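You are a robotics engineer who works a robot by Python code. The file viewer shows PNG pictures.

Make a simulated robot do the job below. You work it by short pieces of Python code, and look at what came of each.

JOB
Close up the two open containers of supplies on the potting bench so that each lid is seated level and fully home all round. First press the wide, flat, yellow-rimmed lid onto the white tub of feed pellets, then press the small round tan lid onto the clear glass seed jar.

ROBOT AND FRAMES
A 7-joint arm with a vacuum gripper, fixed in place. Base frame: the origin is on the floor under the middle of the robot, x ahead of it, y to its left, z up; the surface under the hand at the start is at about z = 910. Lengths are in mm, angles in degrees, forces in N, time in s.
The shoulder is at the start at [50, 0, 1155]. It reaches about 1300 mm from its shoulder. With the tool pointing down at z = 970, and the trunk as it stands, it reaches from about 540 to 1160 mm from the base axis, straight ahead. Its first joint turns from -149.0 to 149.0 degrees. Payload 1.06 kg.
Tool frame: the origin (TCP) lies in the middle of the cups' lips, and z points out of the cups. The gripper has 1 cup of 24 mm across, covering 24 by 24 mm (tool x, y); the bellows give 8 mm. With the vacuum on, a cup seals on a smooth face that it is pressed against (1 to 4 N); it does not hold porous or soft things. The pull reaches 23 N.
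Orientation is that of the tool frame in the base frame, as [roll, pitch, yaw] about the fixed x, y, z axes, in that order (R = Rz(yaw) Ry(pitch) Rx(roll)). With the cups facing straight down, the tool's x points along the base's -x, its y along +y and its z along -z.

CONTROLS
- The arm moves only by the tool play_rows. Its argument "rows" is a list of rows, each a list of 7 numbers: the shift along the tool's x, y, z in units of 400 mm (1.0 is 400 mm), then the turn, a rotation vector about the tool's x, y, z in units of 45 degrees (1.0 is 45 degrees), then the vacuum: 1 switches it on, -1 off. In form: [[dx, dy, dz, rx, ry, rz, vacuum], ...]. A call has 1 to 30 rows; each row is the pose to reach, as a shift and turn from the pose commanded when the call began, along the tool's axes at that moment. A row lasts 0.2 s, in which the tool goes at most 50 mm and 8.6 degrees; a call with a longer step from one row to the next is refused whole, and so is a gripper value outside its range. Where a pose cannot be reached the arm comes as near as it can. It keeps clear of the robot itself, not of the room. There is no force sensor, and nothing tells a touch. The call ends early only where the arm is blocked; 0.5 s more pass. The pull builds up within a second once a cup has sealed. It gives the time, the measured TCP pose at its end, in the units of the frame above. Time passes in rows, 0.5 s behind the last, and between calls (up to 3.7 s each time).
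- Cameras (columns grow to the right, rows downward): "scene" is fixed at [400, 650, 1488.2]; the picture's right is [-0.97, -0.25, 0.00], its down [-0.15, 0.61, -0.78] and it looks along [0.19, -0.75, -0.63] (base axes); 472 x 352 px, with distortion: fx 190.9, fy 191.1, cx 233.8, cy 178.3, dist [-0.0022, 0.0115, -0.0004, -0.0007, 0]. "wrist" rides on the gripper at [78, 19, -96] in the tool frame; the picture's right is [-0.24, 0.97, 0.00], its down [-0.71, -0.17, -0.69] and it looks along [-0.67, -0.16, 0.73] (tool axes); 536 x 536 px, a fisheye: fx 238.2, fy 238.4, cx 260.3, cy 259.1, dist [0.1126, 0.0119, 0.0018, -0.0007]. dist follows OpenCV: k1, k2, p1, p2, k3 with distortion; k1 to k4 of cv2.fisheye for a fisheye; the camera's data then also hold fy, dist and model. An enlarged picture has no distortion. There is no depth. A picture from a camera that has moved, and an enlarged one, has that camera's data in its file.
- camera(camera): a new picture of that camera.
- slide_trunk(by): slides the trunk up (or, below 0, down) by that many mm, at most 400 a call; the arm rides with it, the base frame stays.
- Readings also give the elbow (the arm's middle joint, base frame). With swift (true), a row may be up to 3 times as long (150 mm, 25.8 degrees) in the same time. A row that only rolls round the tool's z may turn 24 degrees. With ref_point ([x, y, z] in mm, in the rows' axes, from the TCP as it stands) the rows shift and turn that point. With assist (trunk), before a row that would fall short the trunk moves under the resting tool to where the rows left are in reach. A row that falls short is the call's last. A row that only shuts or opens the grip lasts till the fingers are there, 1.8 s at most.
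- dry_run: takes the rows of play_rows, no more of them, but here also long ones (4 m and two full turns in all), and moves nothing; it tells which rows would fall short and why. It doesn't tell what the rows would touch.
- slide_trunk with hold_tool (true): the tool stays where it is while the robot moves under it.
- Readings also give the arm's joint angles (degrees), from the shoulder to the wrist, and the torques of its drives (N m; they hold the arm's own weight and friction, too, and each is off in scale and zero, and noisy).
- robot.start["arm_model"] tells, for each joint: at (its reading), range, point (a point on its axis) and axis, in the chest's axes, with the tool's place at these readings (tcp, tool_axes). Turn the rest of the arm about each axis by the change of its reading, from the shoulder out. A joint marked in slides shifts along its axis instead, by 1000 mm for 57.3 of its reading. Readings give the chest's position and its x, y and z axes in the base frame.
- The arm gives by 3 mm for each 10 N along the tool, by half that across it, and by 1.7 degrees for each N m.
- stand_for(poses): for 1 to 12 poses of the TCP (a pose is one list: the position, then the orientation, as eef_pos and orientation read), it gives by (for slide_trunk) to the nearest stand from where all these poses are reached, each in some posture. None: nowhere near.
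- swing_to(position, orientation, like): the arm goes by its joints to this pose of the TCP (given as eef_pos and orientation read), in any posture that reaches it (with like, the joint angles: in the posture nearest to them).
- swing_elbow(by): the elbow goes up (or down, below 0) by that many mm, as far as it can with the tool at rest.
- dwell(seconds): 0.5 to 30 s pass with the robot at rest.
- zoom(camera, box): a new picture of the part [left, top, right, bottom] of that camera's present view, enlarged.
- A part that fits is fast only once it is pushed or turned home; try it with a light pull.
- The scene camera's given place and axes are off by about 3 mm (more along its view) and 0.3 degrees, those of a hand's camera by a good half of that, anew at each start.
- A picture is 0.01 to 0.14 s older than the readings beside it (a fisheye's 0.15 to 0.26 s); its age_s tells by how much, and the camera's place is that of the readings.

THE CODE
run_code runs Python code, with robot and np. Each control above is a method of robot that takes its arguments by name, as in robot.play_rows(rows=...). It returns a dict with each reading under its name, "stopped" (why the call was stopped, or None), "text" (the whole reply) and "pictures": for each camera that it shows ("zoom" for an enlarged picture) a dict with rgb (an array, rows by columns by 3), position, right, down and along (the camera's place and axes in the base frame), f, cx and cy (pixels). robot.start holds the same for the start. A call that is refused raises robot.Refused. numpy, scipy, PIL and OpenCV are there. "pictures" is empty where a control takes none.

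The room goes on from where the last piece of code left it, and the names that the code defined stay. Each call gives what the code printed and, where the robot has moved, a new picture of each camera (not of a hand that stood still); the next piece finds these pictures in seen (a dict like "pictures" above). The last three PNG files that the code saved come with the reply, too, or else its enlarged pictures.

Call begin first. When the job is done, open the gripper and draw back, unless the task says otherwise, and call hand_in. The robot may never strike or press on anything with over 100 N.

Request:
begin()

```text
The code runs in /workdir/runs/start0.
t: 0.0
eef_pos: [142.0, -663.5, 1190.6]
orientation: [180.0, -0.1, -180.0]
joint angles: [82.1, 108.9, 6.5, 6.5, 0.0, -108.9, -82.1]
joint torques: [1.64, 19.97, 12.55, 6.99, -0.12, -0.15, 0.08]
elbow: [127.2, -568.6, 1354.2]
trunk travel left (down, up): [-650.0, 60.0]
chest position: [0.9, -0.6, 1154.6]
chest axes: [[1.0, -0.0002, 0.0], [0.0002, 1.0, 0.0001], [0.0, -0.0001, 1.0]]
at 0 s; pictures: scene, wrist
```

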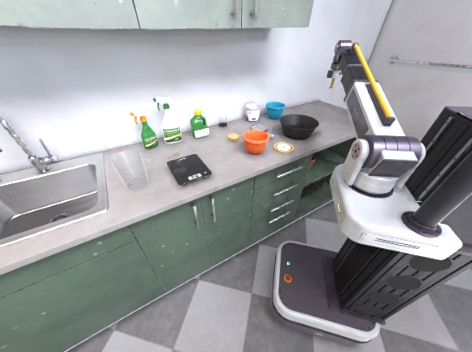

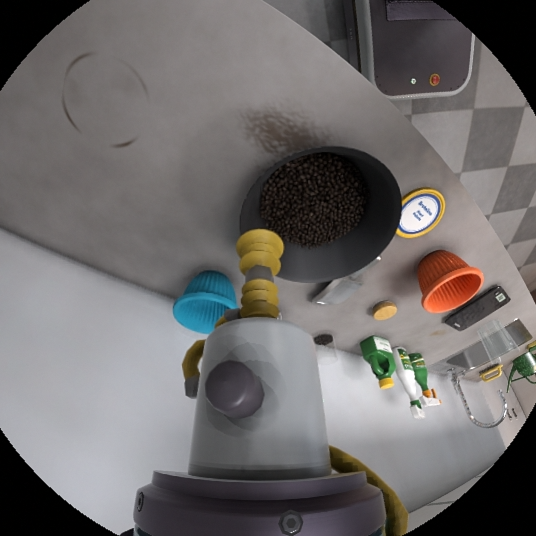

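```python
print(robot.start.keys())
for k,v in robot.start.items():
    if k!='pictures': print(k, v)
for k,v in robot.start['pictures'].items():
    print(k,{a:b for a,b in v.items() if a!='rgb'})
z1=robot.zoom(camera='scene',box=[205,85,325,175])
print({a:b for a,b in z1['pictures']['zoom'].items() if a!='rgb'})
z2=robot.zoom(camera='wrist',box=[290,170,490,370])
```

```text
dict_keys(['stopped', 'text', 't', 'eef_pos', 'orientation', 'joint angles', 'joint torques', 'elbow', 'trunk travel left (down, up)', 'chest position', 'chest axes', 'pictures', 'arm_model'])
stopped None
text t: 0.0
eef_pos: [142.0, -663.5, 1190.6]
orientation: [180.0, -0.1, -180.0]
joint angles: [82.1, 108.9, 6.5, 6.5, 0.0, -108.9, -82.1]
joint torques: [1.64, 19.97, 12.55, 6.99, -0.12, -0.15, 0.08]
elbow: [127.2, -568.6, 1354.2]
trunk travel left (down, up): [-650.0, 60.0]
chest position: [0.9, -0.6, 1154.6]
chest axes: [[1.0, -0.0002, 0.0], [0.0002, 1.0, 0.0001], [0.0, -0.0001, 1.0]]
t 0.0
eef_pos [142.0, -663.5, 1190.6]
orientation [180.0, -0.1, -180.0]
joint angles [82.1, 108.9, 6.5, 6.5, 0.0, -108.9, -82.1]
joint torques [1.64, 19.97, 12.55, 6.99, -0.12, -0.15, 0.08]
elbow [127.2, -568.6, 1354.2]
trunk travel left (down, up) [-650.0, 60.0]
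chest position [0.9, -0.6, 1154.6]
chest axes [[1.0, -0.0002, 0.0], [0.0002, 1.0, 0.0001], [0.0, -0.0001, 1.0]]
arm_model {'at': [82.12, 108.91, 6.54, 6.54, 0.0, -108.91, -82.11], 'range': [[-147.0, 147.0], [38.0, 138.0], [0.0, 18.0], [0.0, 18.0], [-164.0, 164.0], [-115.0, 115.0], [-172.0, 172.0]], 'point': [[50.0, 0.1, -129.9], [50.0, 0.1, 0.1], [111.5, -444.2, 153.7], [128.9, -569.8, 197.2], [128.9, -569.8, 197.2], [141.9, -663.5, 229.6], [141.9, -663.5, 164.6]], 'axis': [[0.0, -0.0001, -1.0], [-0.9906, -0.1371, 0.0], [0.1297, -0.9371, 0.3241], [0.1297, -0.9371, 0.3241], [0.1297, -0.9371, 0.3241], [-0.9906, -0.1371, 0.0], [0.0, -0.0001, -1.0]], 'slides': [False, False, True, True, False, False, False], 'tcp': [141.9, -663.5, 36.6], 'tool_axes': [[-1.0, 0.0002, 0.0], [0.0002, 1.0, -0.0001], [0.0, -0.0001, -1.0]]}
scene {'position': array([ 400. ,  650. , 1488.2]), 'right': array([-0.9694, -0.2454,  0.    ]), 'down': array([-0.1547,  0.6111, -0.7763]), 'along': array([ 0.1905, -0.7526, -0.6304]), 'f': 190.9, 'cx': 233.8, 'cy': 178.3, 'fy': 191.1, 'dist': array([-0.0022,  0.0115, -0.0004, -0.0007,  0.    ]), 'model': 'radial', 'age_s': 0.038}
wrist {'position': array([  63.5, -644.6, 1287.2]), 'right': array([0.2356, 0.9718, 0.0014]), 'down': array([ 0.7091, -0.1729,  0.6836]), 'along': array([ 0.6646, -0.1601, -0.7299]), 'f': 238.2, 'cx': 260.3, 'cy': 259.1, 'fy': 238.4, 'dist': array([ 0.1126,  0.0119,  0.0018, -0.0007]), 'model': 'fisheye', 'age_s': 0.231}
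{'position': array([ 400. ,  650. , 1488.2]), 'right': array([-0.9694, -0.2454,  0.    ]), 'down': array([-0.1547,  0.6111, -0.7763]), 'along': array([ 0.1905, -0.7526, -0.6304]), 'f': 745.2, 'cx': 113.8, 'cy': 363.6, 'age_s': 0.038}
at 0 s; pictures: 002_zoom.png, 003_zoom.png
```

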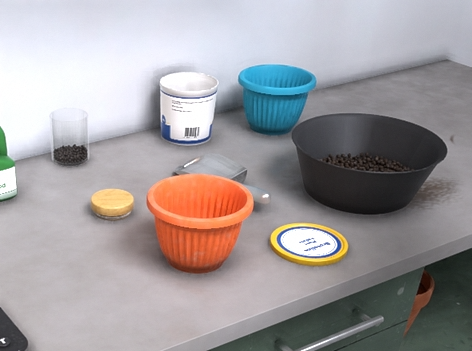

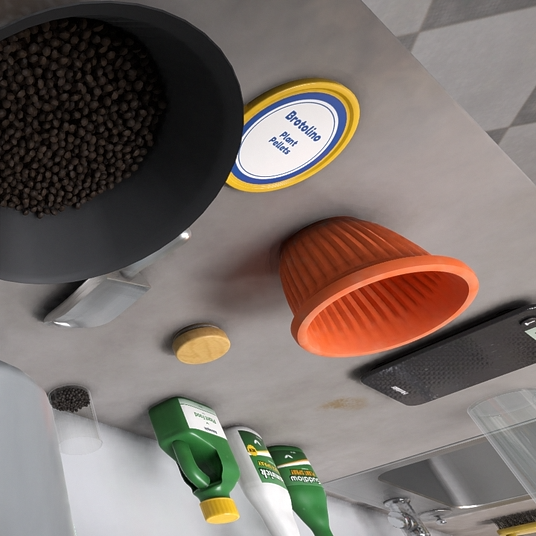

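```python
import cv2
from scipy.spatial.transform import Rotation as Rot
from PIL import Image
np.set_printoptions(precision=2,suppress=True)
def axes(p): return np.array([p['right'],p['down'],p['along']]).T
def ray(p,uv):
    uv=np.array(uv,float).reshape(-1,2)
    K=np.array([[p['f'],0,p['cx']],[0,p.get('fy',p['f']),p['cy']],[0,0,1]])
    m=p.get('model')
    if m=='fisheye': n=cv2.fisheye.undistortPoints(uv.reshape(-1,1,2),K,np.array(p['dist'])).reshape(-1,2)
    elif m=='radial': n=cv2.undistortPoints(uv.reshape(-1,1,2),K,np.array(p['dist'])).reshape(-1,2)
    else: n=(uv-K[:2,2])/np.diag(K)[:2]
    d=np.c_[n,np.ones(len(n))]@axes(p).T
    return d/np.linalg.norm(d,axis=1)[:,None]
def onz(p,uv,z):
    d=ray(p,uv); o=np.array(p['position'])
    return o+d*((z-o[2])/d[:,2])[:,None]
def proj(p,X):
    X=np.array(X,float).reshape(-1,3)
    c=(X-p['position'])@np.linalg.inv(axes(p)).T
    K=np.array([[p['f'],0,p['cx']],[0,p.get('fy',p['f']),p['cy']],[0,0,1]])
    m=p.get('model')
    if m=='fisheye':
        r=np.hypot(c[:,0],c[:,1]); th=np.arctan2(r,c[:,2]); k=p['dist']
        td=th*(1+k[0]*th**2+k[1]*th**4+k[2]*th**6+k[3]*th**8)
        n=c[:,:2]*(td/np.maximum(r,1e-9))[:,None]
        return n*np.diag(K)[:2]+K[:2,2]
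    if m=='radial': return cv2.projectPoints(c,np.zeros(3),np.zeros(3),K,np.array(p['dist']))[0].reshape(-1,2)
    return c[:,:2]/c[:,2:]*np.diag(K)[:2]+K[:2,2]
def tri(*obs):
    A=np.zeros((3,3));b=np.zeros(3)
    for p,uv in obs:
        d=ray(p,uv)[0];M=np.eye(3)-np.outer(d,d);A+=M;b+=M@p['position']
    X=np.linalg.solve(A,b)
    return X,[float(np.linalg.norm(np.cross(X-p['position'],ray(p,uv)[0]))) for p,uv in obs]
s0=z1['pictures']['zoom'];w0=z2['pictures']['zoom']
print('ylid',tri((s0,(308,241)),(w0,(292,136))))
print('tanlid',tri((s0,(112,198)),(w0,(203,347))))
print('jar base',onz(s0,(71,161),910))
print('tub base',onz(s0,(187,135),910))
print('orange',onz(s0,(198,255),910))
print('black',onz(s0,(365,188),910))
print('blue',onz(s0,(271,124),910))
print('green',onz(s0,(0,190),910))
print(onz(s0,[(0,160),(120,130),(440,60)],910))
```

```text
ylid (array([ 355.96, -386.27,  918.31]), [3.051717543519764, 3.051717543519638])
tanlid (array([ 674.26, -425.41,  931.73]), [1.9803062807329785, 1.980306280733026])
jar base [[ 797.42 -597.34  910.  ]]
tub base [[ 610.39 -771.21  910.  ]]
orange [[ 515.71 -321.8   910.  ]]
black [[ 271.02 -615.43  910.  ]]
blue [[ 454.27 -869.67  910.  ]]
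green [[ 881.77 -452.86  910.  ]]
[[  926.37  -569.27   910.  ]
 [  744.98  -763.5    910.  ]
 [   85.59 -1391.25   910.  ]]
at 0 s; pictures: none, as the robot has not moved
```

```python
sc=robot.start['pictures']['scene']
for uv in [(310,27),(140,28),(0,26)]:
    d=ray(sc,uv)[0];o=sc['position']
    for c in (1495-300*1.414,1495-380*1.414):
        t=(c-(o[0]-o[1]))/(d[0]-d[1]);print(uv,o+t*d)
def Rof(o): return Rot.from_euler('xyz',o,degrees=True)
def down(yaw=0): return Rot.from_euler('z',yaw,degrees=True)*Rof([180,0,180])
def eul(R): return R.as_euler('xyz',degrees=True).tolist()
for P in ([356,-386,910],[674,-425,925],[610,-771,1010],[797,-597,1000]):
    print(robot.stand_for(poses=[P+eul(down(-45))])['text'])
robot.zoom(camera='scene',box=[200,0,420,165])
robot.zoom(camera='scene',box=[235,93,275,123])
robot.zoom(camera='scene',box=[210,108,254,144])
```

```text
(310, 27) [ 323.22 -747.58 1467.97]
(310, 27) [ 329.79 -627.89 1469.7 ]
(140, 28) [ 946.5  -124.3  1470.93]
(140, 28) [ 899.69  -57.99 1472.41]
(0, 26) [1203.48  132.68 1467.46]
(0, 26) [1134.66  176.98 1469.23]
by: 0.0
by: 0.0
by: 0.0
by: 0.0
at 0 s; pictures: scene, wrist, 008_zoom.png, 009_zoom.png, 010_zoom.png
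```

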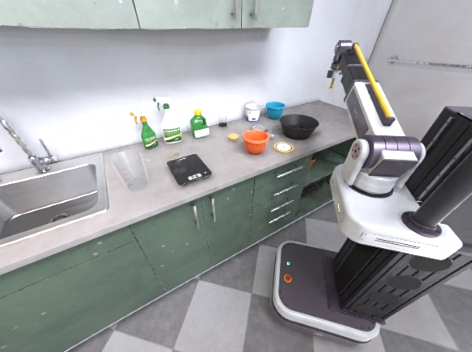

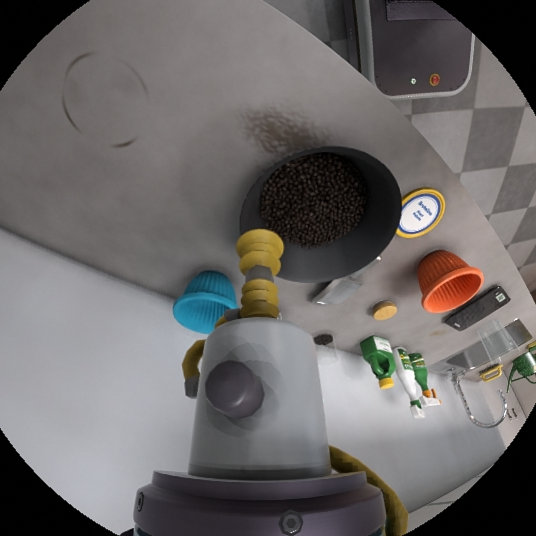

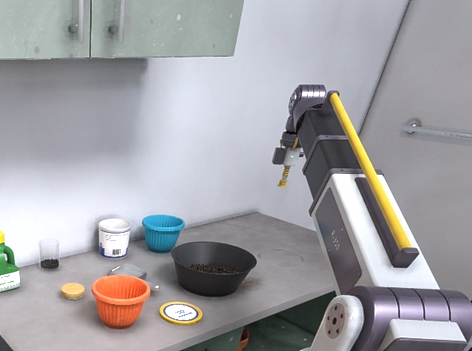

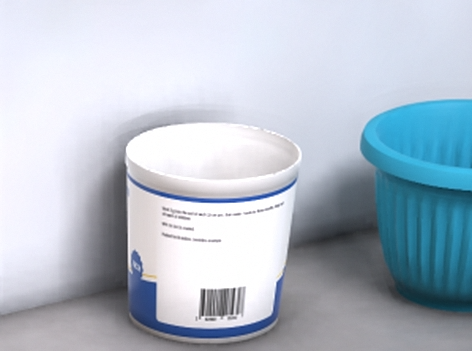

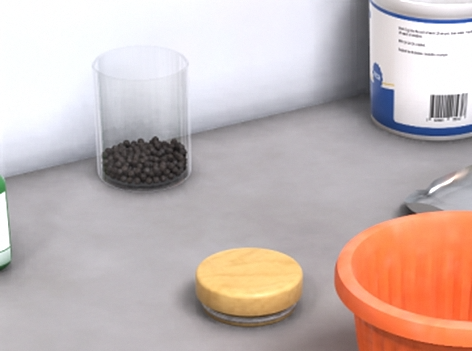

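```python
cmdP=np.array(robot.start['eef_pos'],float);cmdR=Rof(robot.start['orientation'])
last=robot.start
def show(r):
    print('t',r['t'],'pos',r['eef_pos'],'ori',r['orientation'],'err',np.array(r['eef_pos'])-cmdP,'stop',r['stopped'])
    print('   q',r['joint angles'],'tq',r['joint torques'],'chest',r['chest position'])
def rows_to(P,R,vac,step=30,astep=7,hold=0):
    P=np.array(P,float)
    d=cmdR.inv().apply(P-cmdP); rv=(cmdR.inv()*R).as_rotvec(degrees=True)
    n=max(1,int(np.ceil(max(np.linalg.norm(d)/step,np.linalg.norm(rv)/astep))))
    rows=[list(d*(i/n)/400)+list(rv*(i/n)/45)+[vac] for i in range(1,n+1)]
    return rows+[rows[-1]]*hold
VAC=-1
def move(P,R=None,step=30,astep=7,hold=0,vac=None,quiet=False):
    global cmdP,cmdR,last,VAC
    if vac is not None: VAC=vac
    if R is None: R=cmdR
    while True:
        rows=rows_to(P,R,VAC,step,astep,hold)
        part=rows[:30]
        r=robot.play_rows(rows=[[float(x) for x in q] for q in part])
        e=np.array(part[-1])
        cmdP=cmdP+cmdR.apply(e[:3]*400);cmdR=cmdR*Rot.from_rotvec(e[3:6]*45,degrees=True)
        last=r
        if r['stopped']:
            print('STOPPED',r['text']);raise RuntimeError('stopped')
        if len(rows)<=30: break
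    if not quiet: show(r)
    return r
print(robot.dry_run(rows=[[float(x) for x in q] for q in rows_to([356,-386,1100],down(-32),-1)])['text'])
r=move([356,-386,1100],down(-32))
print(r['text'])
```

```text
every row is in reach
t 3.1 pos [354.8, -385.1, 1101.0] ori [-180.0, 0.3, 147.9] err [-1.2  0.9  1. ] stop None
   q [51.6, 105.9, 0.9, 0.9, 0.1, -105.6, -19.5] tq [1.62, 15.16, 11.21, 6.15, -0.02, -0.25, 0.04] chest [0.8, -0.7, 1154.6]
t: 3.1
eef_pos: [354.8, -385.1, 1101.0]
orientation: [-180.0, 0.3, 147.9]
joint angles: [51.6, 105.9, 0.9, 0.9, 0.1, -105.6, -19.5]
joint torques: [1.62, 15.16, 11.21, 6.15, -0.02, -0.25, 0.04]
elbow: [293.9, -309.0, 1268.2]
joints allow a turn about the tool's z of: [190.0, -150.0]
trunk travel left (down, up): [-650.0, 60.0]
chest position: [0.8, -0.7, 1154.6]
chest axes: [[1.0, 0.0, 0.0001], [0.0, 1.0, 0.0002], [-0.0001, -0.0002, 1.0]]
at 3 s; pictures: scene, wrist
```

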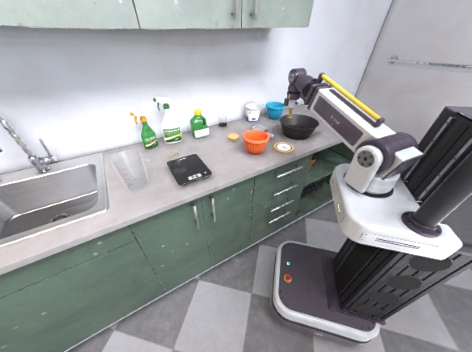

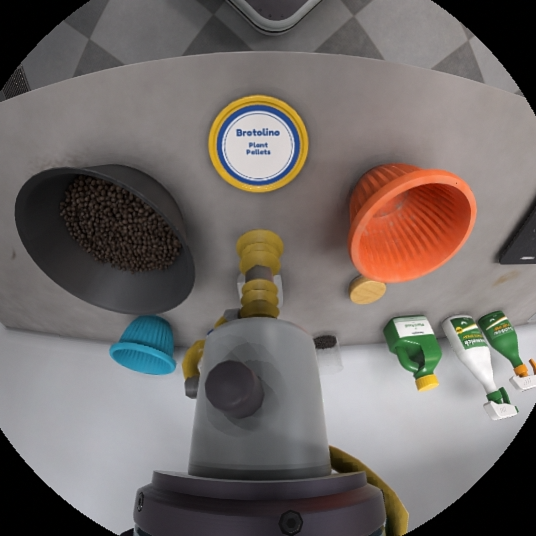

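```python
V={}
def look(name,X,rad,cam='wrist',save=False):
    if cam=='wrist':
        r=robot.camera(camera=cam);p=r['pictures'][cam]
    else: p=sc
    X=np.array(X,float)
    a=np.linspace(0,2*np.pi,24)
    d=X-p['position'];d/=np.linalg.norm(d);u=np.cross(d,p['down']);u/=np.linalg.norm(u);v=np.cross(d,u)
    uv=proj(p,X+rad*(np.outer(np.cos(a),u)+np.outer(np.sin(a),v)))
    c=(uv.min(0)+uv.max(0))/2;h=(uv.max(0)-uv.min(0)).max()/2
    H,W=p['rgb'].shape[:2]
    hx=h*W/H
    box=[int(max(0,c[0]-hx)),int(max(0,c[1]-h)),int(min(W,c[0]+hx)),int(min(H,c[1]+h))]
    z=robot.zoom(camera=cam,box=box)
    q=dict(z['pictures']['zoom']);q['tcp']=np.array(last['eef_pos']);q['ori']=np.array(last['orientation']);q['cam']=cam
    if cam=='wrist': q['full']=p
    V[name]=q
    return q
def sheet(names,fn='sheet.png',cols=3,imgs=None):
    ims=imgs if imgs is not None else [V[n]['rgb'] for n in names]
    H=max(i.shape[0] for i in ims);W=max(i.shape[1] for i in ims)
    cols=min(cols,len(ims));rows=-(-len(ims)//cols)
    S=np.zeros((rows*H,cols*W,3),np.uint8)
    for k,i in enumerate(ims): S[k//cols*H:k//cols*H+i.shape[0],k%cols*W:k%cols*W+i.shape[1]]=i
    Image.fromarray(S).save(fn)
YL=np.array([356,-386,918.])
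look('y0',YL,72)
move([360,-390,1030],down(-32),hold=1);look('y1',YL,72)
move([360,-390,1030],down(-122),astep=8,hold=1);look('y2',YL,72)
move([360,-390,1030],down(-32),astep=8,hold=1)
move([360,-390,1030],down(58),astep=8,hold=1);look('y3',YL,72)
move([360,-390,1030],down(-32),astep=8,hold=1)
look('ys',YL,72,'scene')
sheet(['y0','y1','y2','y3','ys'])
for n in ['y0','y1','y2','y3','ys']: print(n,{a:b for a,b in V[n].items() if a not in('rgb','full')})
```

```text
t 4.2 pos [358.7, -390.7, 1029.2] ori [179.8, 0.3, 148.0] err [-1.3 -0.7 -0.8] stop None
   q [51.8, 97.8, 0.6, 0.6, 0.2, -97.7, -19.8] tq [1.83, 15.33, 6.32, 2.53, -0.12, -0.1, 0.05] chest [0.9, -0.6, 1154.7]
t 7.1 pos [360.2, -389.7, 1031.8] ori [180.0, 0.2, 57.9] err [0.2 0.3 1.8] stop None
   q [51.4, 98.0, 0.7, 0.7, -0.2, -97.9, 70.8] tq [1.22, 15.2, 6.54, 2.73, -0.08, -0.19, 0.03] chest [0.9, -0.5, 1154.6]
t 10.0 pos [360.3, -387.5, 1030.2] ori [179.9, 0.2, 148.0] err [0.3 2.5 0.2] stop None
   q [51.6, 97.9, 0.6, 0.6, 0.1, -97.7, -19.5] tq [1.23, 14.41, 6.63, 2.67, -0.15, -0.16, 0.13] chest [0.9, -0.5, 1154.6]
t 12.9 pos [358.3, -390.8, 1032.3] ori [-179.8, 0.1, -121.8] err [-1.7 -0.8  2.3] stop None
   q [51.7, 97.9, 0.6, 0.6, 0.2, -97.8, -109.9] tq [1.82, 15.24, 6.54, 3.04, -0.13, -0.12, 0.1] chest [0.8, -0.5, 1154.6]
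t 15.7 pos [361.2, -390.7, 1032.1] ori [180.0, 0.0, 147.7] err [ 1.2 -0.7  2.1] stop None
   q [51.5, 98.0, 0.7, 0.7, 0.0, -98.0, -19.3] tq [1.47, 15.11, 6.86, 3.15, -0.05, -0.22, 0.02] chest [0.9, -0.6, 1154.6]
y0 {'position': array([ 299.3, -326.6, 1197.1]), 'right': array([0.72, 0.7 , 0.  ]), 'down': array([ 0.51, -0.52,  0.69]), 'along': array([ 0.48, -0.49, -0.73]), 'f': 822.0, 'cx': 275.3, 'cy': 728.0, 'age_s': 0.212, 'tcp': array([ 354.8, -385.1, 1101. ]), 'ori': array([-180. ,    0.3,  147.9]), 'cam': 'wrist'}
y1 {'position': array([ 301.3, -333.2, 1125.7]), 'right': array([0.71, 0.7 , 0.  ]), 'down': array([ 0.51, -0.52,  0.69]), 'along': array([ 0.48, -0.49, -0.73]), 'f': 656.7, 'cx': 263.7, 'cy': 596.7, 'age_s': 0.228, 'tcp': array([ 358.7, -390.7, 1029.2]), 'ori': array([179.8,   0.3, 148. ]), 'cam': 'wrist'}
y2 {'position': array([ 418.7, -333.1, 1127.6]), 'right': array([ 0.7 , -0.72, -0.  ]), 'down': array([-0.52, -0.51,  0.69]), 'along': array([-0.49, -0.48, -0.73]), 'f': 681.2, 'cx': 293.5, 'cy': 590.4, 'age_s': 0.22, 'tcp': array([ 360.2, -389.7, 1031.8]), 'ori': array([180. ,   0.2,  57.9]), 'cam': 'wrist'}
y3 {'position': array([ 300.4, -446.1, 1126.4]), 'right': array([-0.7 ,  0.71, -0.  ]), 'down': array([0.52, 0.51, 0.69]), 'along': array([ 0.49,  0.48, -0.73]), 'f': 678.8, 'cx': 251.3, 'cy': 587.3, 'age_s': 0.216, 'tcp': array([ 358.3, -390.8, 1032.3]), 'ori': array([-179.8,    0.1, -121.8]), 'cam': 'wrist'}
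ys {'position': array([ 400. ,  650. , 1488.2]), 'right': array([-0.97, -0.25,  0.  ]), 'down': array([-0.15,  0.61, -0.78]), 'along': array([ 0.19, -0.75, -0.63]), 'f': 2678.1, 'cx': -461.7, 'cy': 621.2, 'age_s': 0.089, 'tcp': array([ 361.2, -390.7, 1032.1]), 'ori': array([180. ,   0. , 147.7]), 'cam': 'scene'}
at 16 s; pictures: scene, wrist, sheet.png
```

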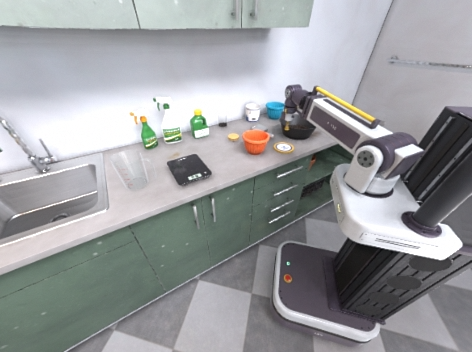

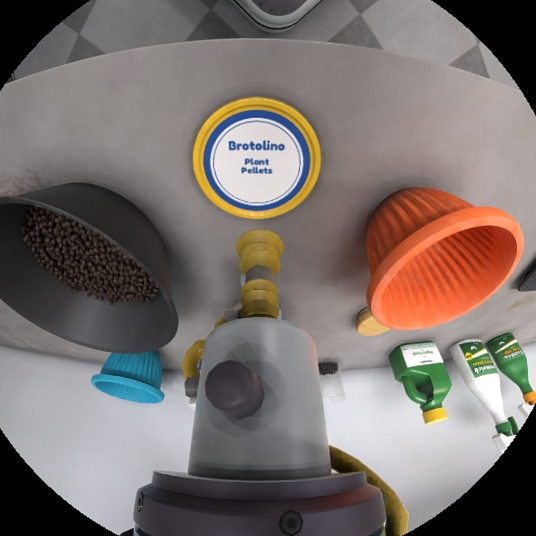

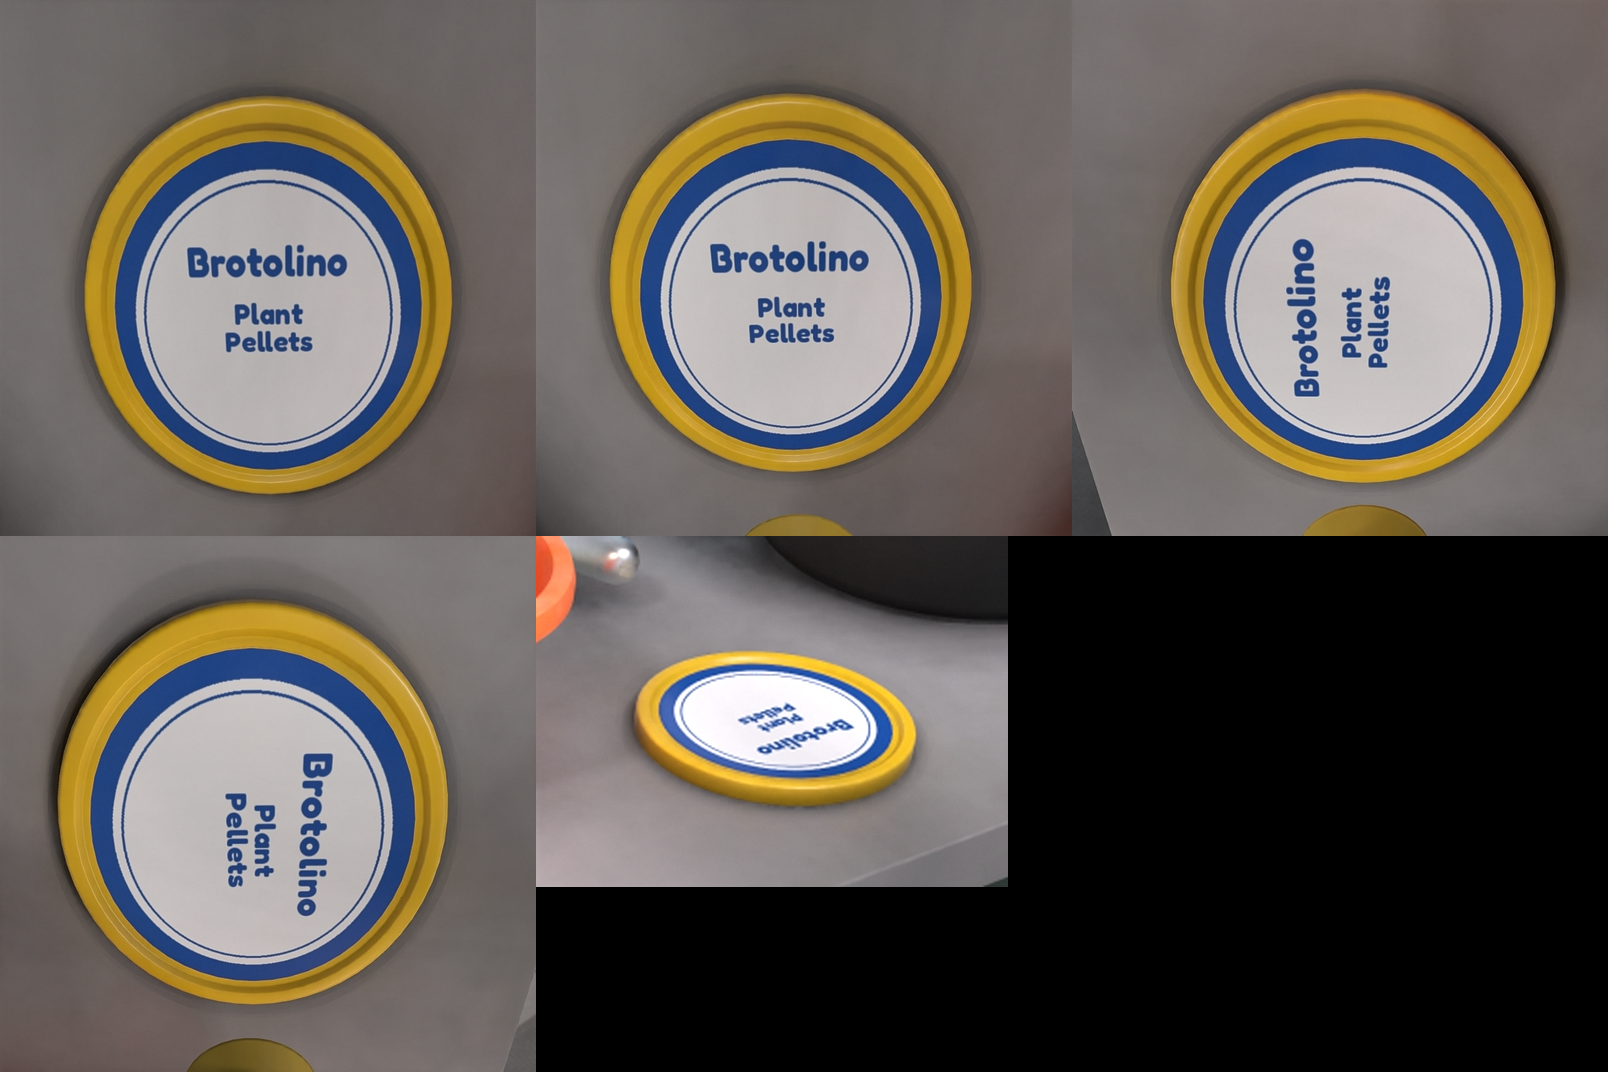

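```python
from scipy.optimize import least_squares
from scipy.ndimage import map_coordinates, gaussian_filter, gaussian_filter1d, binary_fill_holes, label
def biggest_contour(mask):
    cs,_=cv2.findContours(mask.astype(np.uint8),cv2.RETR_EXTERNAL,cv2.CHAIN_APPROX_NONE)
    return max(cs,key=cv2.contourArea).reshape(-1,2).astype(float)
def bluemask(im):
    im=im.astype(float);return (im[...,2]-im[...,0]>25)
def yelmask(im):
    im=im.astype(float);return (im[...,0]+im[...,1])/2-im[...,2]>55
def fitc(P):
    f=lambda x:np.hypot(P[:,0]-x[0],P[:,1]-x[1])-x[2]
    m=P.mean(0);s=least_squares(f,[m[0],m[1],np.hypot(*(P[:,:2]-m[:2]).T).mean()],loss='soft_l1',f_scale=0.3)
    return s.x,np.std(f(s.x))
E={n:biggest_contour(bluemask(V[n]['rgb'])) for n in ['y0','y1','y2','y3','ys']}
for z in (912,916,920):
    print(z)
    for n in E:
        c,s=fitc(onz(V[n],E[n],z));c2,s2=fitc(onz(V[n],biggest_contour(yelmask(V[n]['rgb'])),z))
        print('  ',n,c,round(s,2),c2,round(s2,2))
for n in ['y0','y1','y2','y3']:
    q=V[n];R=Rof(q['ori']);print(R.inv().apply(q['position']-q['tcp']), R.inv().apply(q['along']))
for i in range(3):
    r=robot.dwell(seconds=0.5);show(r)
```

```text
912
   y0 [ 360.   -391.6    49.21] 0.09 [ 360.03 -391.54   59.18] 0.12
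   y1 [ 355.36 -391.38   47.17] 0.09 [ 355.42 -391.38   56.79] 0.13
   y2 [ 355.49 -393.53   49.83] 0.09 [ 355.36 -393.55   60.  ] 0.17
   y3 [ 358.9  -389.08   49.59] 0.09 [ 359.04 -388.81   59.62] 0.11
   ys [ 356.94 -399.61   48.02] 0.37 [ 357.13 -394.67   63.63] 2.3
916
   y0 [ 359.15 -390.69   48.52] 0.09 [ 359.17 -390.63   58.35] 0.12
   y1 [ 354.35 -390.29   46.29] 0.09 [ 354.41 -390.29   55.73] 0.13
   y2 [ 356.66 -392.41   48.91] 0.09 [ 356.53 -392.43   58.89] 0.17
   y3 [ 357.81 -390.14   48.67] 0.09 [ 357.95 -389.88   58.5 ] 0.11
   ys [ 357.24 -392.33   47.69] 0.37 [ 357.42 -387.42   63.19] 2.28
920
   y0 [ 358.3  -389.77   47.83] 0.09 [ 358.32 -389.72   57.52] 0.12
   y1 [ 353.34 -389.2    45.41] 0.09 [ 353.39 -389.2    54.67] 0.12
   y2 [ 357.83 -391.29   47.98] 0.09 [ 357.71 -391.31   57.77] 0.17
   y3 [ 356.72 -391.2    47.74] 0.09 [ 356.85 -390.95   57.39] 0.11
   ys [ 357.54 -385.04   47.36] 0.36 [ 357.72 -380.17   62.75] 2.27
[ 77.6   20.06 -96.51] [-0.66 -0.16  0.73]
[ 78.64  18.68 -96.85] [-0.66 -0.16  0.73]
[ 78.7   19.48 -96.08] [-0.67 -0.16  0.73]
[ 77.35  19.74 -94.3 ] [-0.67 -0.16  0.73]
t 16.2 pos [361.2, -390.6, 1032.1] ori [179.9, 0.0, 148.0] err [ 1.2 -0.6  2.1] stop None
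   q [51.5, 98.0, 0.7, 0.7, 0.1, -98.0, -19.5] tq [1.58, 14.76, 7.05, 3.18, -0.1, -0.16, 0.05] chest [0.9, -0.5, 1154.6]
t 16.7 pos [361.2, -390.6, 1032.1] ori [179.9, 0.0, 148.0] err [ 1.2 -0.6  2.1] stop None
   q [51.5, 98.0, 0.7, 0.7, 0.1, -98.0, -19.5] tq [1.33, 14.78, 7.03, 3.17, -0.1, -0.15, 0.07] chest [0.9, -0.5, 1154.6]
t 17.2 pos [361.2, -390.6, 1032.1] ori [179.9, 0.0, 148.0] err [ 1.2 -0.6  2.1] stop None
   q [51.5, 98.0, 0.7, 0.7, 0.1, -98.0, -19.5] tq [1.69, 14.78, 7.03, 2.57, -0.12, -0.16, 0.08] chest [0.9, -0.5, 1154.6]
at 17 s; pictures: scene, wrist
```

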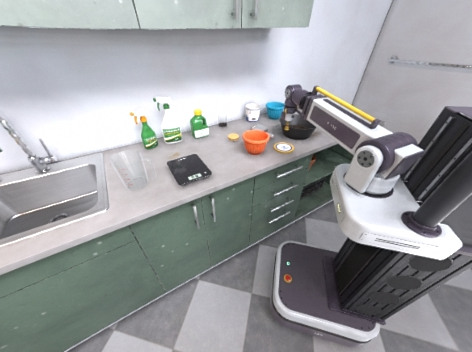

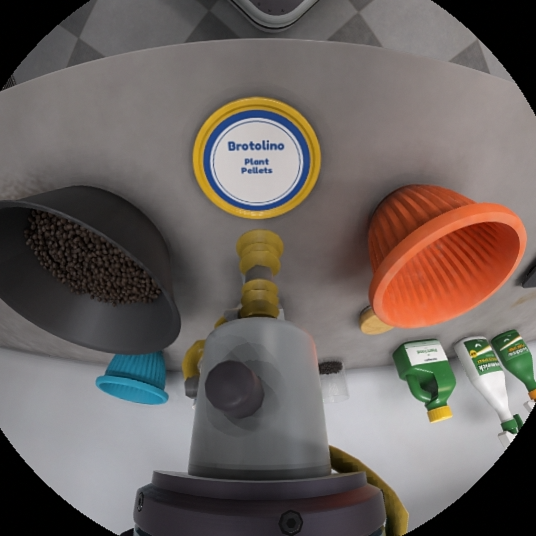

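```python
_look=look
def settle(s=0.7):
    global last
    last=robot.dwell(seconds=s);return last
def look(name,X,rad,cam='wrist',dw=True):
    if dw: settle()
    q=_look(name,X,rad,cam);q['cmdP']=cmdP.copy();q['cmdR']=cmdR;q['q']=last['joint angles']
    return q
YL=np.array([357,-391,917.])
names=[]
for i,(P,yaw) in enumerate([([360,-390,1030],-32),([360,-390,1030],-122),([360,-390,1080],-122),([360,-390,1080],-167),([360,-390,1080],-32),([360,-390,1080],58),([360,-390,1030],58),([360,-390,1030],103),([360,-390,1030],13),([390,-420,1030],-32),([360,-390,1020],-32)]):
    move(P,down(yaw),astep=8,quiet=True);n='ya%d'%i;look(n,YL,70);names.append(n)
    q=V[n];E[n]=biggest_contour(bluemask(q['rgb']))
    print(n,q['tcp']-cmdP,(cmdR.inv()*Rof(q['ori'])).as_rotvec(degrees=True),fitc(onz(q,E[n],917)))
```

```text
ya0 [ 1.2 -0.6  2.1] [-0.1  0.  -0. ] (array([ 358.73, -391.28,   48.32]), np.float64(0.09128493608164788))
ya1 [ 1.2 -1.   1.6] [0.1 0.  0. ] (array([ 356.76, -390.74,   48.6 ]), np.float64(0.08784035129919536))
ya2 [-1.   1.6  1.1] [ 0.1  0.  -0. ] (array([ 356.53, -391.86,   48.33]), np.float64(0.08380076828376548))
ya3 [-0.4 -0.6  1.5] [ 0.2 -0.  -0.1] (array([ 357.55, -390.58,   48.29]), np.float64(0.08641929950750118))
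ya4 [-0.1 -2.1  2.1] [ 0.  -0.1  0. ] (array([ 358.95, -392.07,   48.45]), np.float64(0.08691546595872504))
ya5 [ 1.1 -0.5  2.1] [-0.1 -0.   0.3] (array([ 358.73, -390.63,   48.34]), np.float64(0.08420826736603175))
ya6 [ 1.7 -0.6  3.2] [-0.1 -0.   0.3] (array([ 358.7 , -390.38,   48.42]), np.float64(0.08861446881252441))
ya7 [-0.2 -0.1  2.7] [-0.1 -0.2  0.2] (array([ 359.7 , -389.78,   48.4 ]), np.float64(0.09340832533489102))
ya8 [ 1.1 -1.8  1.6] [ 0.1 -0.2 -0.1] (array([ 358.36, -391.72,   48.29]), np.float64(0.09130383399468903))
ya9 [-0.3 -0.8  0.1] [-0.   0.  -0.1] (array([ 357.96, -393.1 ,   48.38]), np.float64(0.09365624505493896))
ya10 [ 0.4 -1.1  0.7] [ 0.   0.  -0.1] (array([ 356.98, -392.21,   48.17]), np.float64(0.09445858938594996))
at 45 s; pictures: scene, wrist, 069_zoom.png, 073_zoom.png, 077_zoom.png
```

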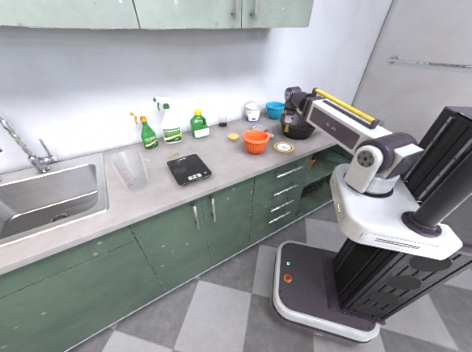

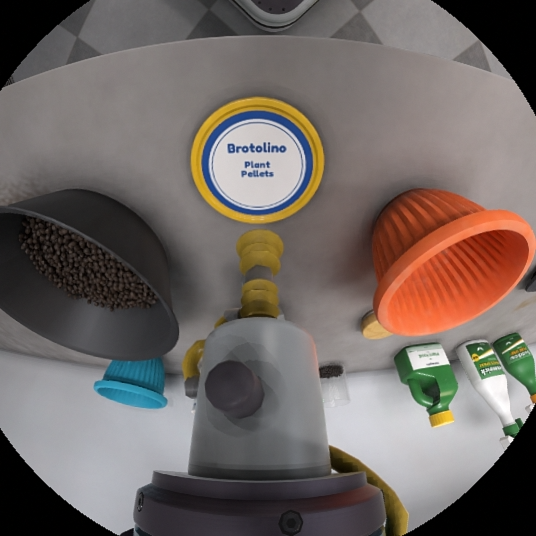

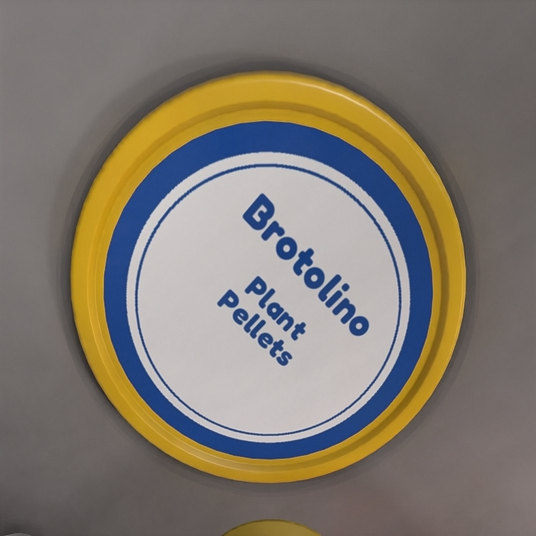

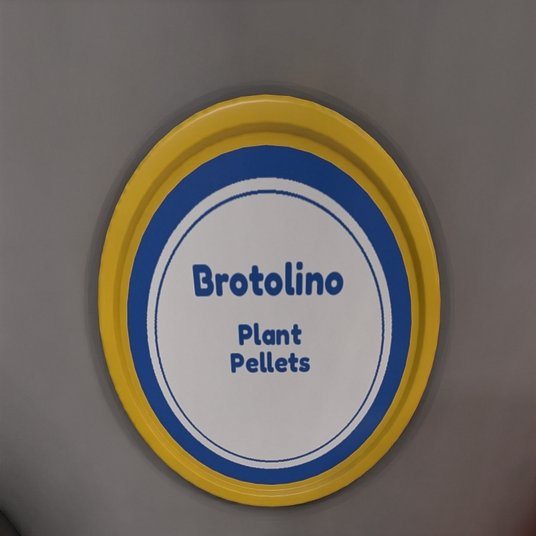

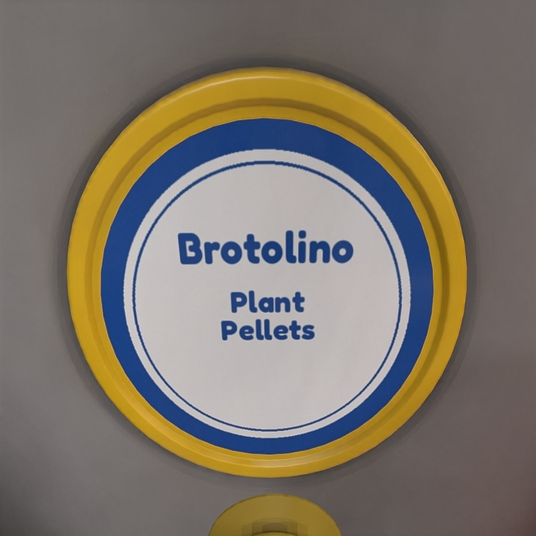

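```python
# nominal mount from averages
allv=[V[n] for n in names]
mp=np.mean([Rof(q['ori']).inv().apply(q['position']-q['tcp']) for q in allv],0)
mR=Rot.concatenate([Rof(q['ori']).inv()*Rot.from_matrix(axes(q)) for q in allv]).mean()
print(mp,mR.as_matrix())
off=np.mean([q['tcp']-q['cmdP'] for q in allv],0);print('off',off,np.std([q['tcp']-q['cmdP'] for q in allv],0))
def campose(q,mode,dp=np.zeros(3),dr=np.zeros(3)):
    if mode=='cmd': P=q['cmdP']+off;R=q['cmdR']
    elif mode=='meas': P=q['tcp'];R=Rof(q['ori'])
    elif mode=='given':
        Rc=Rot.from_matrix(axes(q));R=Rc*mR.inv();P=q['position']-R.apply(mp)
    o={k:v for k,v in q.items()}
    o['position']=P+R.apply(mp+dp);A=(R*Rot.from_rotvec(dr,degrees=True)*mR).as_matrix()
    o['right'],o['down'],o['along']=A.T
    return o
for mode in ('cmd','meas','given'):
    def res(x):
        out=[]
        for n in names:
            P=onz(campose(V[n],mode,x[4:7],x[7:10]),E[n][::25],x[2])
            out.append((np.hypot(P[:,0]-x[0],P[:,1]-x[1])-x[3])/np.sqrt(len(P))/0.5)
        return np.r_[np.concatenate(out),x[4:7]/2,x[7:10]/0.2]
    s=least_squares(res,[358,-391,917,48.3,0,0,0,0,0,0],x_scale=1,diff_step=None)
    print(mode,s.x,s.cost)
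    x=s.x
    print(np.array([fitc(onz(campose(V[n],mode,x[4:7],x[7:10]),E[n],x[2]))[0]-[x[0],x[1],x[3]] for n in names]).T)
q=robot.zoom(camera='wrist',box=[215,210,305,300])['pictures']['zoom'];V['cup']=dict(q,tcp=np.array(last['eef_pos']),ori=np.array(last['orientation']),cmdP=cmdP.copy(),cmdR=cmdR)
def draw(q,circs,im=None):
    im=(q['rgb'] if im is None else im).copy()
    a=np.linspace(0,2*np.pi,120)
    for c in circs:
        col=c[4] if len(c)>4 else (255,0,0)
        uv=proj(q,np.c_[c[0]+c[3]*np.cos(a),c[1]+c[3]*np.sin(a),c[2]+0*a])
        for u in uv:
            i,j=int(round(u[1])),int(round(u[0]))
            if 0<=i<im.shape[0] and 0<=j<im.shape[1]: im[i,j]=col;im[min(i+1,im.shape[0]-1),j]=col
    return im
qq=campose(V['cup'],'cmd');T=cmdP+off
Image.fromarray(draw(qq,[(*T,12),(*T,0.1)])).save('cup.png')
```

```text
[ 78.63  19.   -95.07] [[-0.24 -0.71 -0.67]
 [ 0.97 -0.17 -0.16]
 [-0.   -0.69  0.73]]
off [ 0.43 -0.69  1.71] [0.83 0.91 0.84]
cmd [ 357.92 -392.58  917.63   48.2    -0.35   -0.14   -0.      0.03    0.09
   -0.02] 9.99570255720247
[[-0.13 -0.59 -0.05 -0.19  0.55  0.67 -0.83  1.09 -0.21 -0.04 -0.35]
 [-0.55  0.26 -1.88  0.54  0.81 -0.77  0.12 -0.09  0.33  0.44  0.69]
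 [-0.02  0.11  0.1   0.02 -0.04 -0.05 -0.26 -0.15  0.01  0.25 -0.03]]
meas [ 357.88 -392.12  919.89   47.72   -0.63   -0.15   -0.04   -0.11    0.07
    0.  ] 7.298436929245786
[[ 0.84  0.95 -0.71 -0.52  0.52  0.38 -0.14 -0.36  0.29 -0.69 -0.71]
 [ 0.03 -0.27  0.17  0.09 -0.47 -0.65  0.22  0.15 -0.79  0.59  0.99]
 [ 0.02  0.05  0.05  0.04  0.11  0.08  0.04  0.06 -0.03 -0.17 -0.34]]
given [ 357.96 -390.97  914.92   48.78    0.98    1.29   -0.01    0.05    0.09
    0.04] 7.357219378921081
[[ 0.69 -0.2  -0.3   0.56  0.72 -0.41 -0.35  1.02 -0.41 -0.35 -1.02]
 [ 0.71  0.27 -0.68 -0.27  0.04  0.08  0.53  0.39 -0.06 -0.8  -0.23]
 [-0.01  0.26 -0.09 -0.13  0.02 -0.08  0.08  0.07 -0.04  0.07 -0.14]]
at 45 s; pictures: cup.png
```

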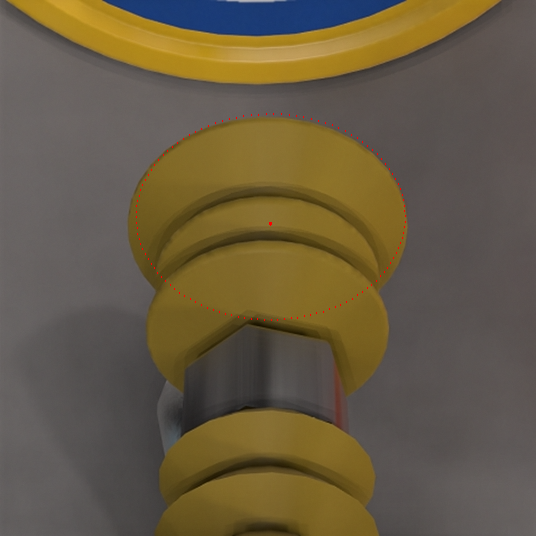

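```python
cmdP=cmdP+off
for q in V.values():
    if 'cmdP' in q: q['cmdP']=q['cmdP']+off
off=np.zeros(3)
print('tub top',onz(s0,(189,82),1020),onz(s0,(189,82),1030))
move([360,-390,1120],down(-32),quiet=True)
move([560,-715,1120],down(-32))
TB=np.array([610,-771,1025.])
look('t0',TB,85)
```

```text
tub top [[ 609.94 -750.64 1020.  ]] [[ 605.46 -720.72 1030.  ]]
t 49.3 pos [559.1, -714.3, 1120.0] ori [180.0, -0.1, 148.1] err [-0.9  0.7  0. ] stop None
   q [54.5, 100.2, 11.8, 11.8, 0.1, -100.2, -22.6] tq [1.49, 26.44, 8.37, 4.05, -0.11, -0.06, 0.08] chest [0.8, -0.4, 1154.6]
at 50 s; pictures: scene, wrist, 084_zoom.png
```

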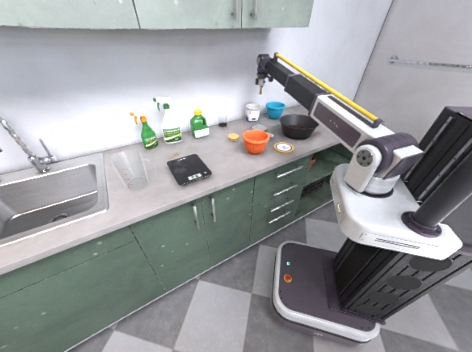

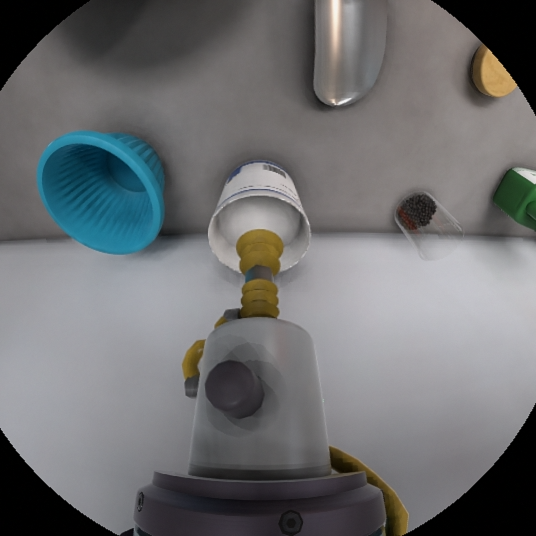

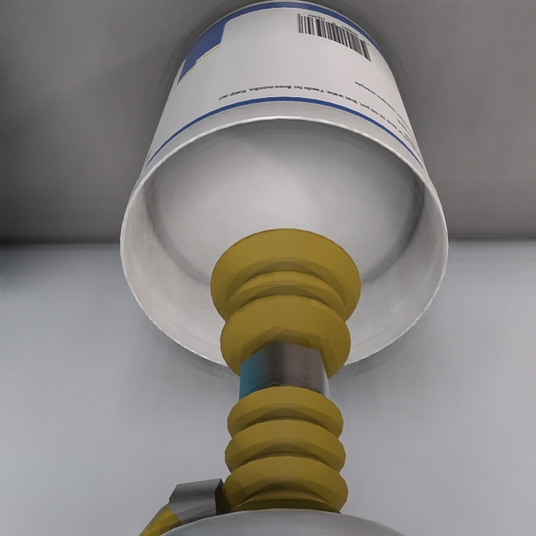

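```python
w=V['t0']['full']
print(onz(w,[(10,239),(185,234),(350,233),(490,236)],910))
rim0=[(121,243),(130,200),(160,157),(210,129),(285,117),(360,131),(410,167),(440,212),(448,250),(436,295),(400,337),(350,364),(220,365),(170,337),(135,294)]
rimS=[(160,83),(218,84),(189,72),(189,93)]
for z in (1010,1015,1020,1025): print(z,fitc(onz(V['t0'],rim0,z)),onz(s0,rimS,z).mean(0))
```

```text
[[  287.72 -1186.64   910.  ]
 [  576.3   -906.02   910.  ]
 [  767.87  -714.62   910.  ]
 [  985.86  -495.2    910.  ]]
1010 (array([ 617.63, -773.59,   56.62]), np.float64(0.4827675319599603)) [ 613.68 -775.93 1010.  ]
1015 (array([ 614.82, -770.7 ,   55.24]), np.float64(0.4708791449089766)) [ 611.44 -761.02 1015.  ]
1020 (array([ 612.  , -767.81,   53.86]), np.float64(0.45899502297351247)) [ 609.21 -746.11 1020.  ]
1025 (array([ 609.18, -764.92,   52.48]), np.float64(0.4471152612353631)) [ 606.98 -731.2  1025.  ]
at 50 s; pictures: none, as the robot has not moved
```

```python
q=robot.zoom(camera='scene',box=[228,45,302,100])['pictures']['zoom']
T=cmdP
Image.fromarray(np.hstack([q['rgb'],draw(q,[(T[0],T[1],T[2]+h,r,c) for h,r,c in [(0,12,(255,0,0)),(100,50,(255,0,0)),(128,50,(0,255,0)),(193,50,(0,0,255)),(193,66,(255,0,0))]])])).resize((1652,614)).save('a.png')
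```

```text
at 50 s; pictures: a.png
```

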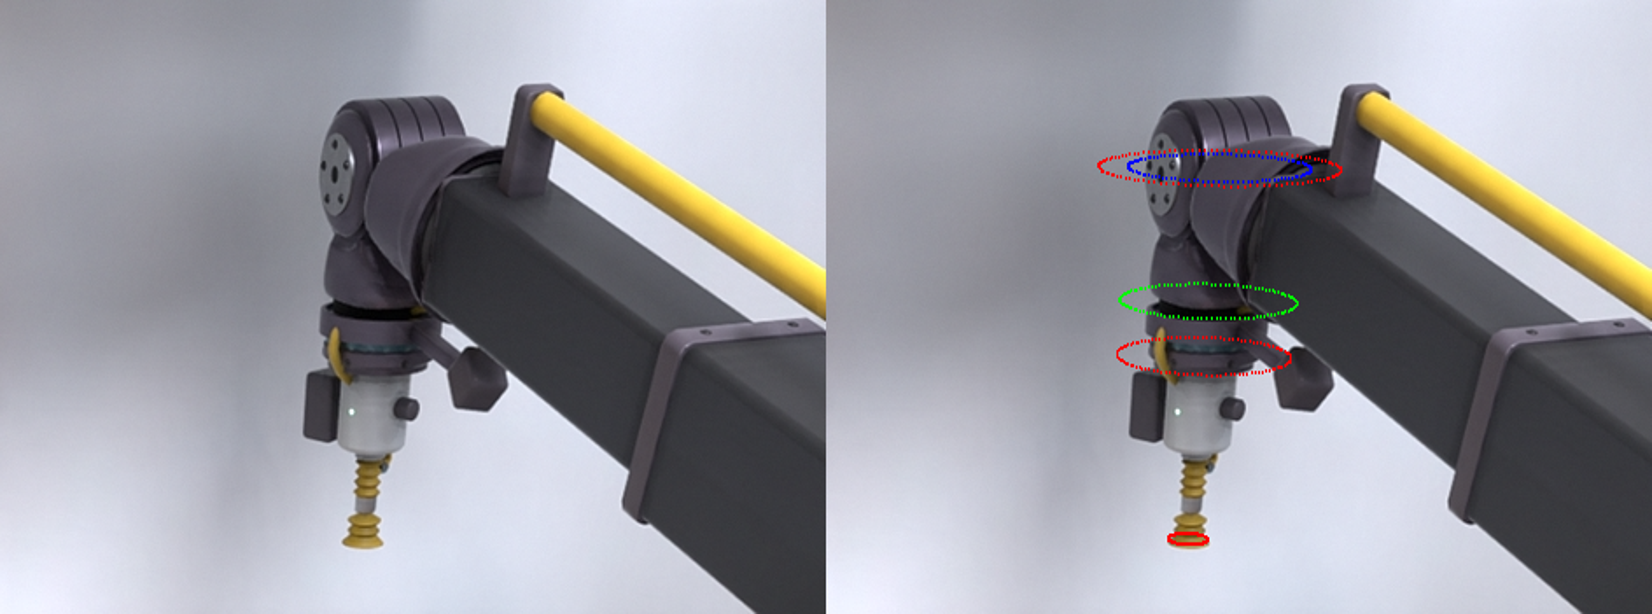

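```python
TB=np.array([616,-772,1012.])
tn=[]
for i,(P,yaw) in enumerate([([616,-772,1120],-32),([612,-768,1100],-32),([612,-768,1110],-112),([580,-795,1080],-112),([612,-768,1110],48),([640,-735,1080],48)]):
    if i==4: move([612,-768,1110],down(-32),astep=8,quiet=True)
    move(P,down(yaw),astep=8,quiet=True);n='tb%d'%i;look(n,TB,72);tn.append(n)
move([612,-768,1120],down(-32),astep=8)
look('tbs',TB-[0,0,40],80,'scene')
sheet(tn,imgs=[draw(V[n],[(*TB,56)]) for n in tn])
```

```text
t 68.3 pos [610.2, -768.8, 1120.2] ori [179.9, 0.1, 147.9] err [-1.8 -0.8  0.2] stop None
   q [53.9, 99.5, 13.9, 13.9, 0.1, -99.3, -21.7] tq [1.21, 28.61, 7.5, 3.28, -0.15, -0.19, 0.04] chest [1.0, -0.6, 1154.6]
at 69 s; pictures: scene, wrist, sheet.png
```

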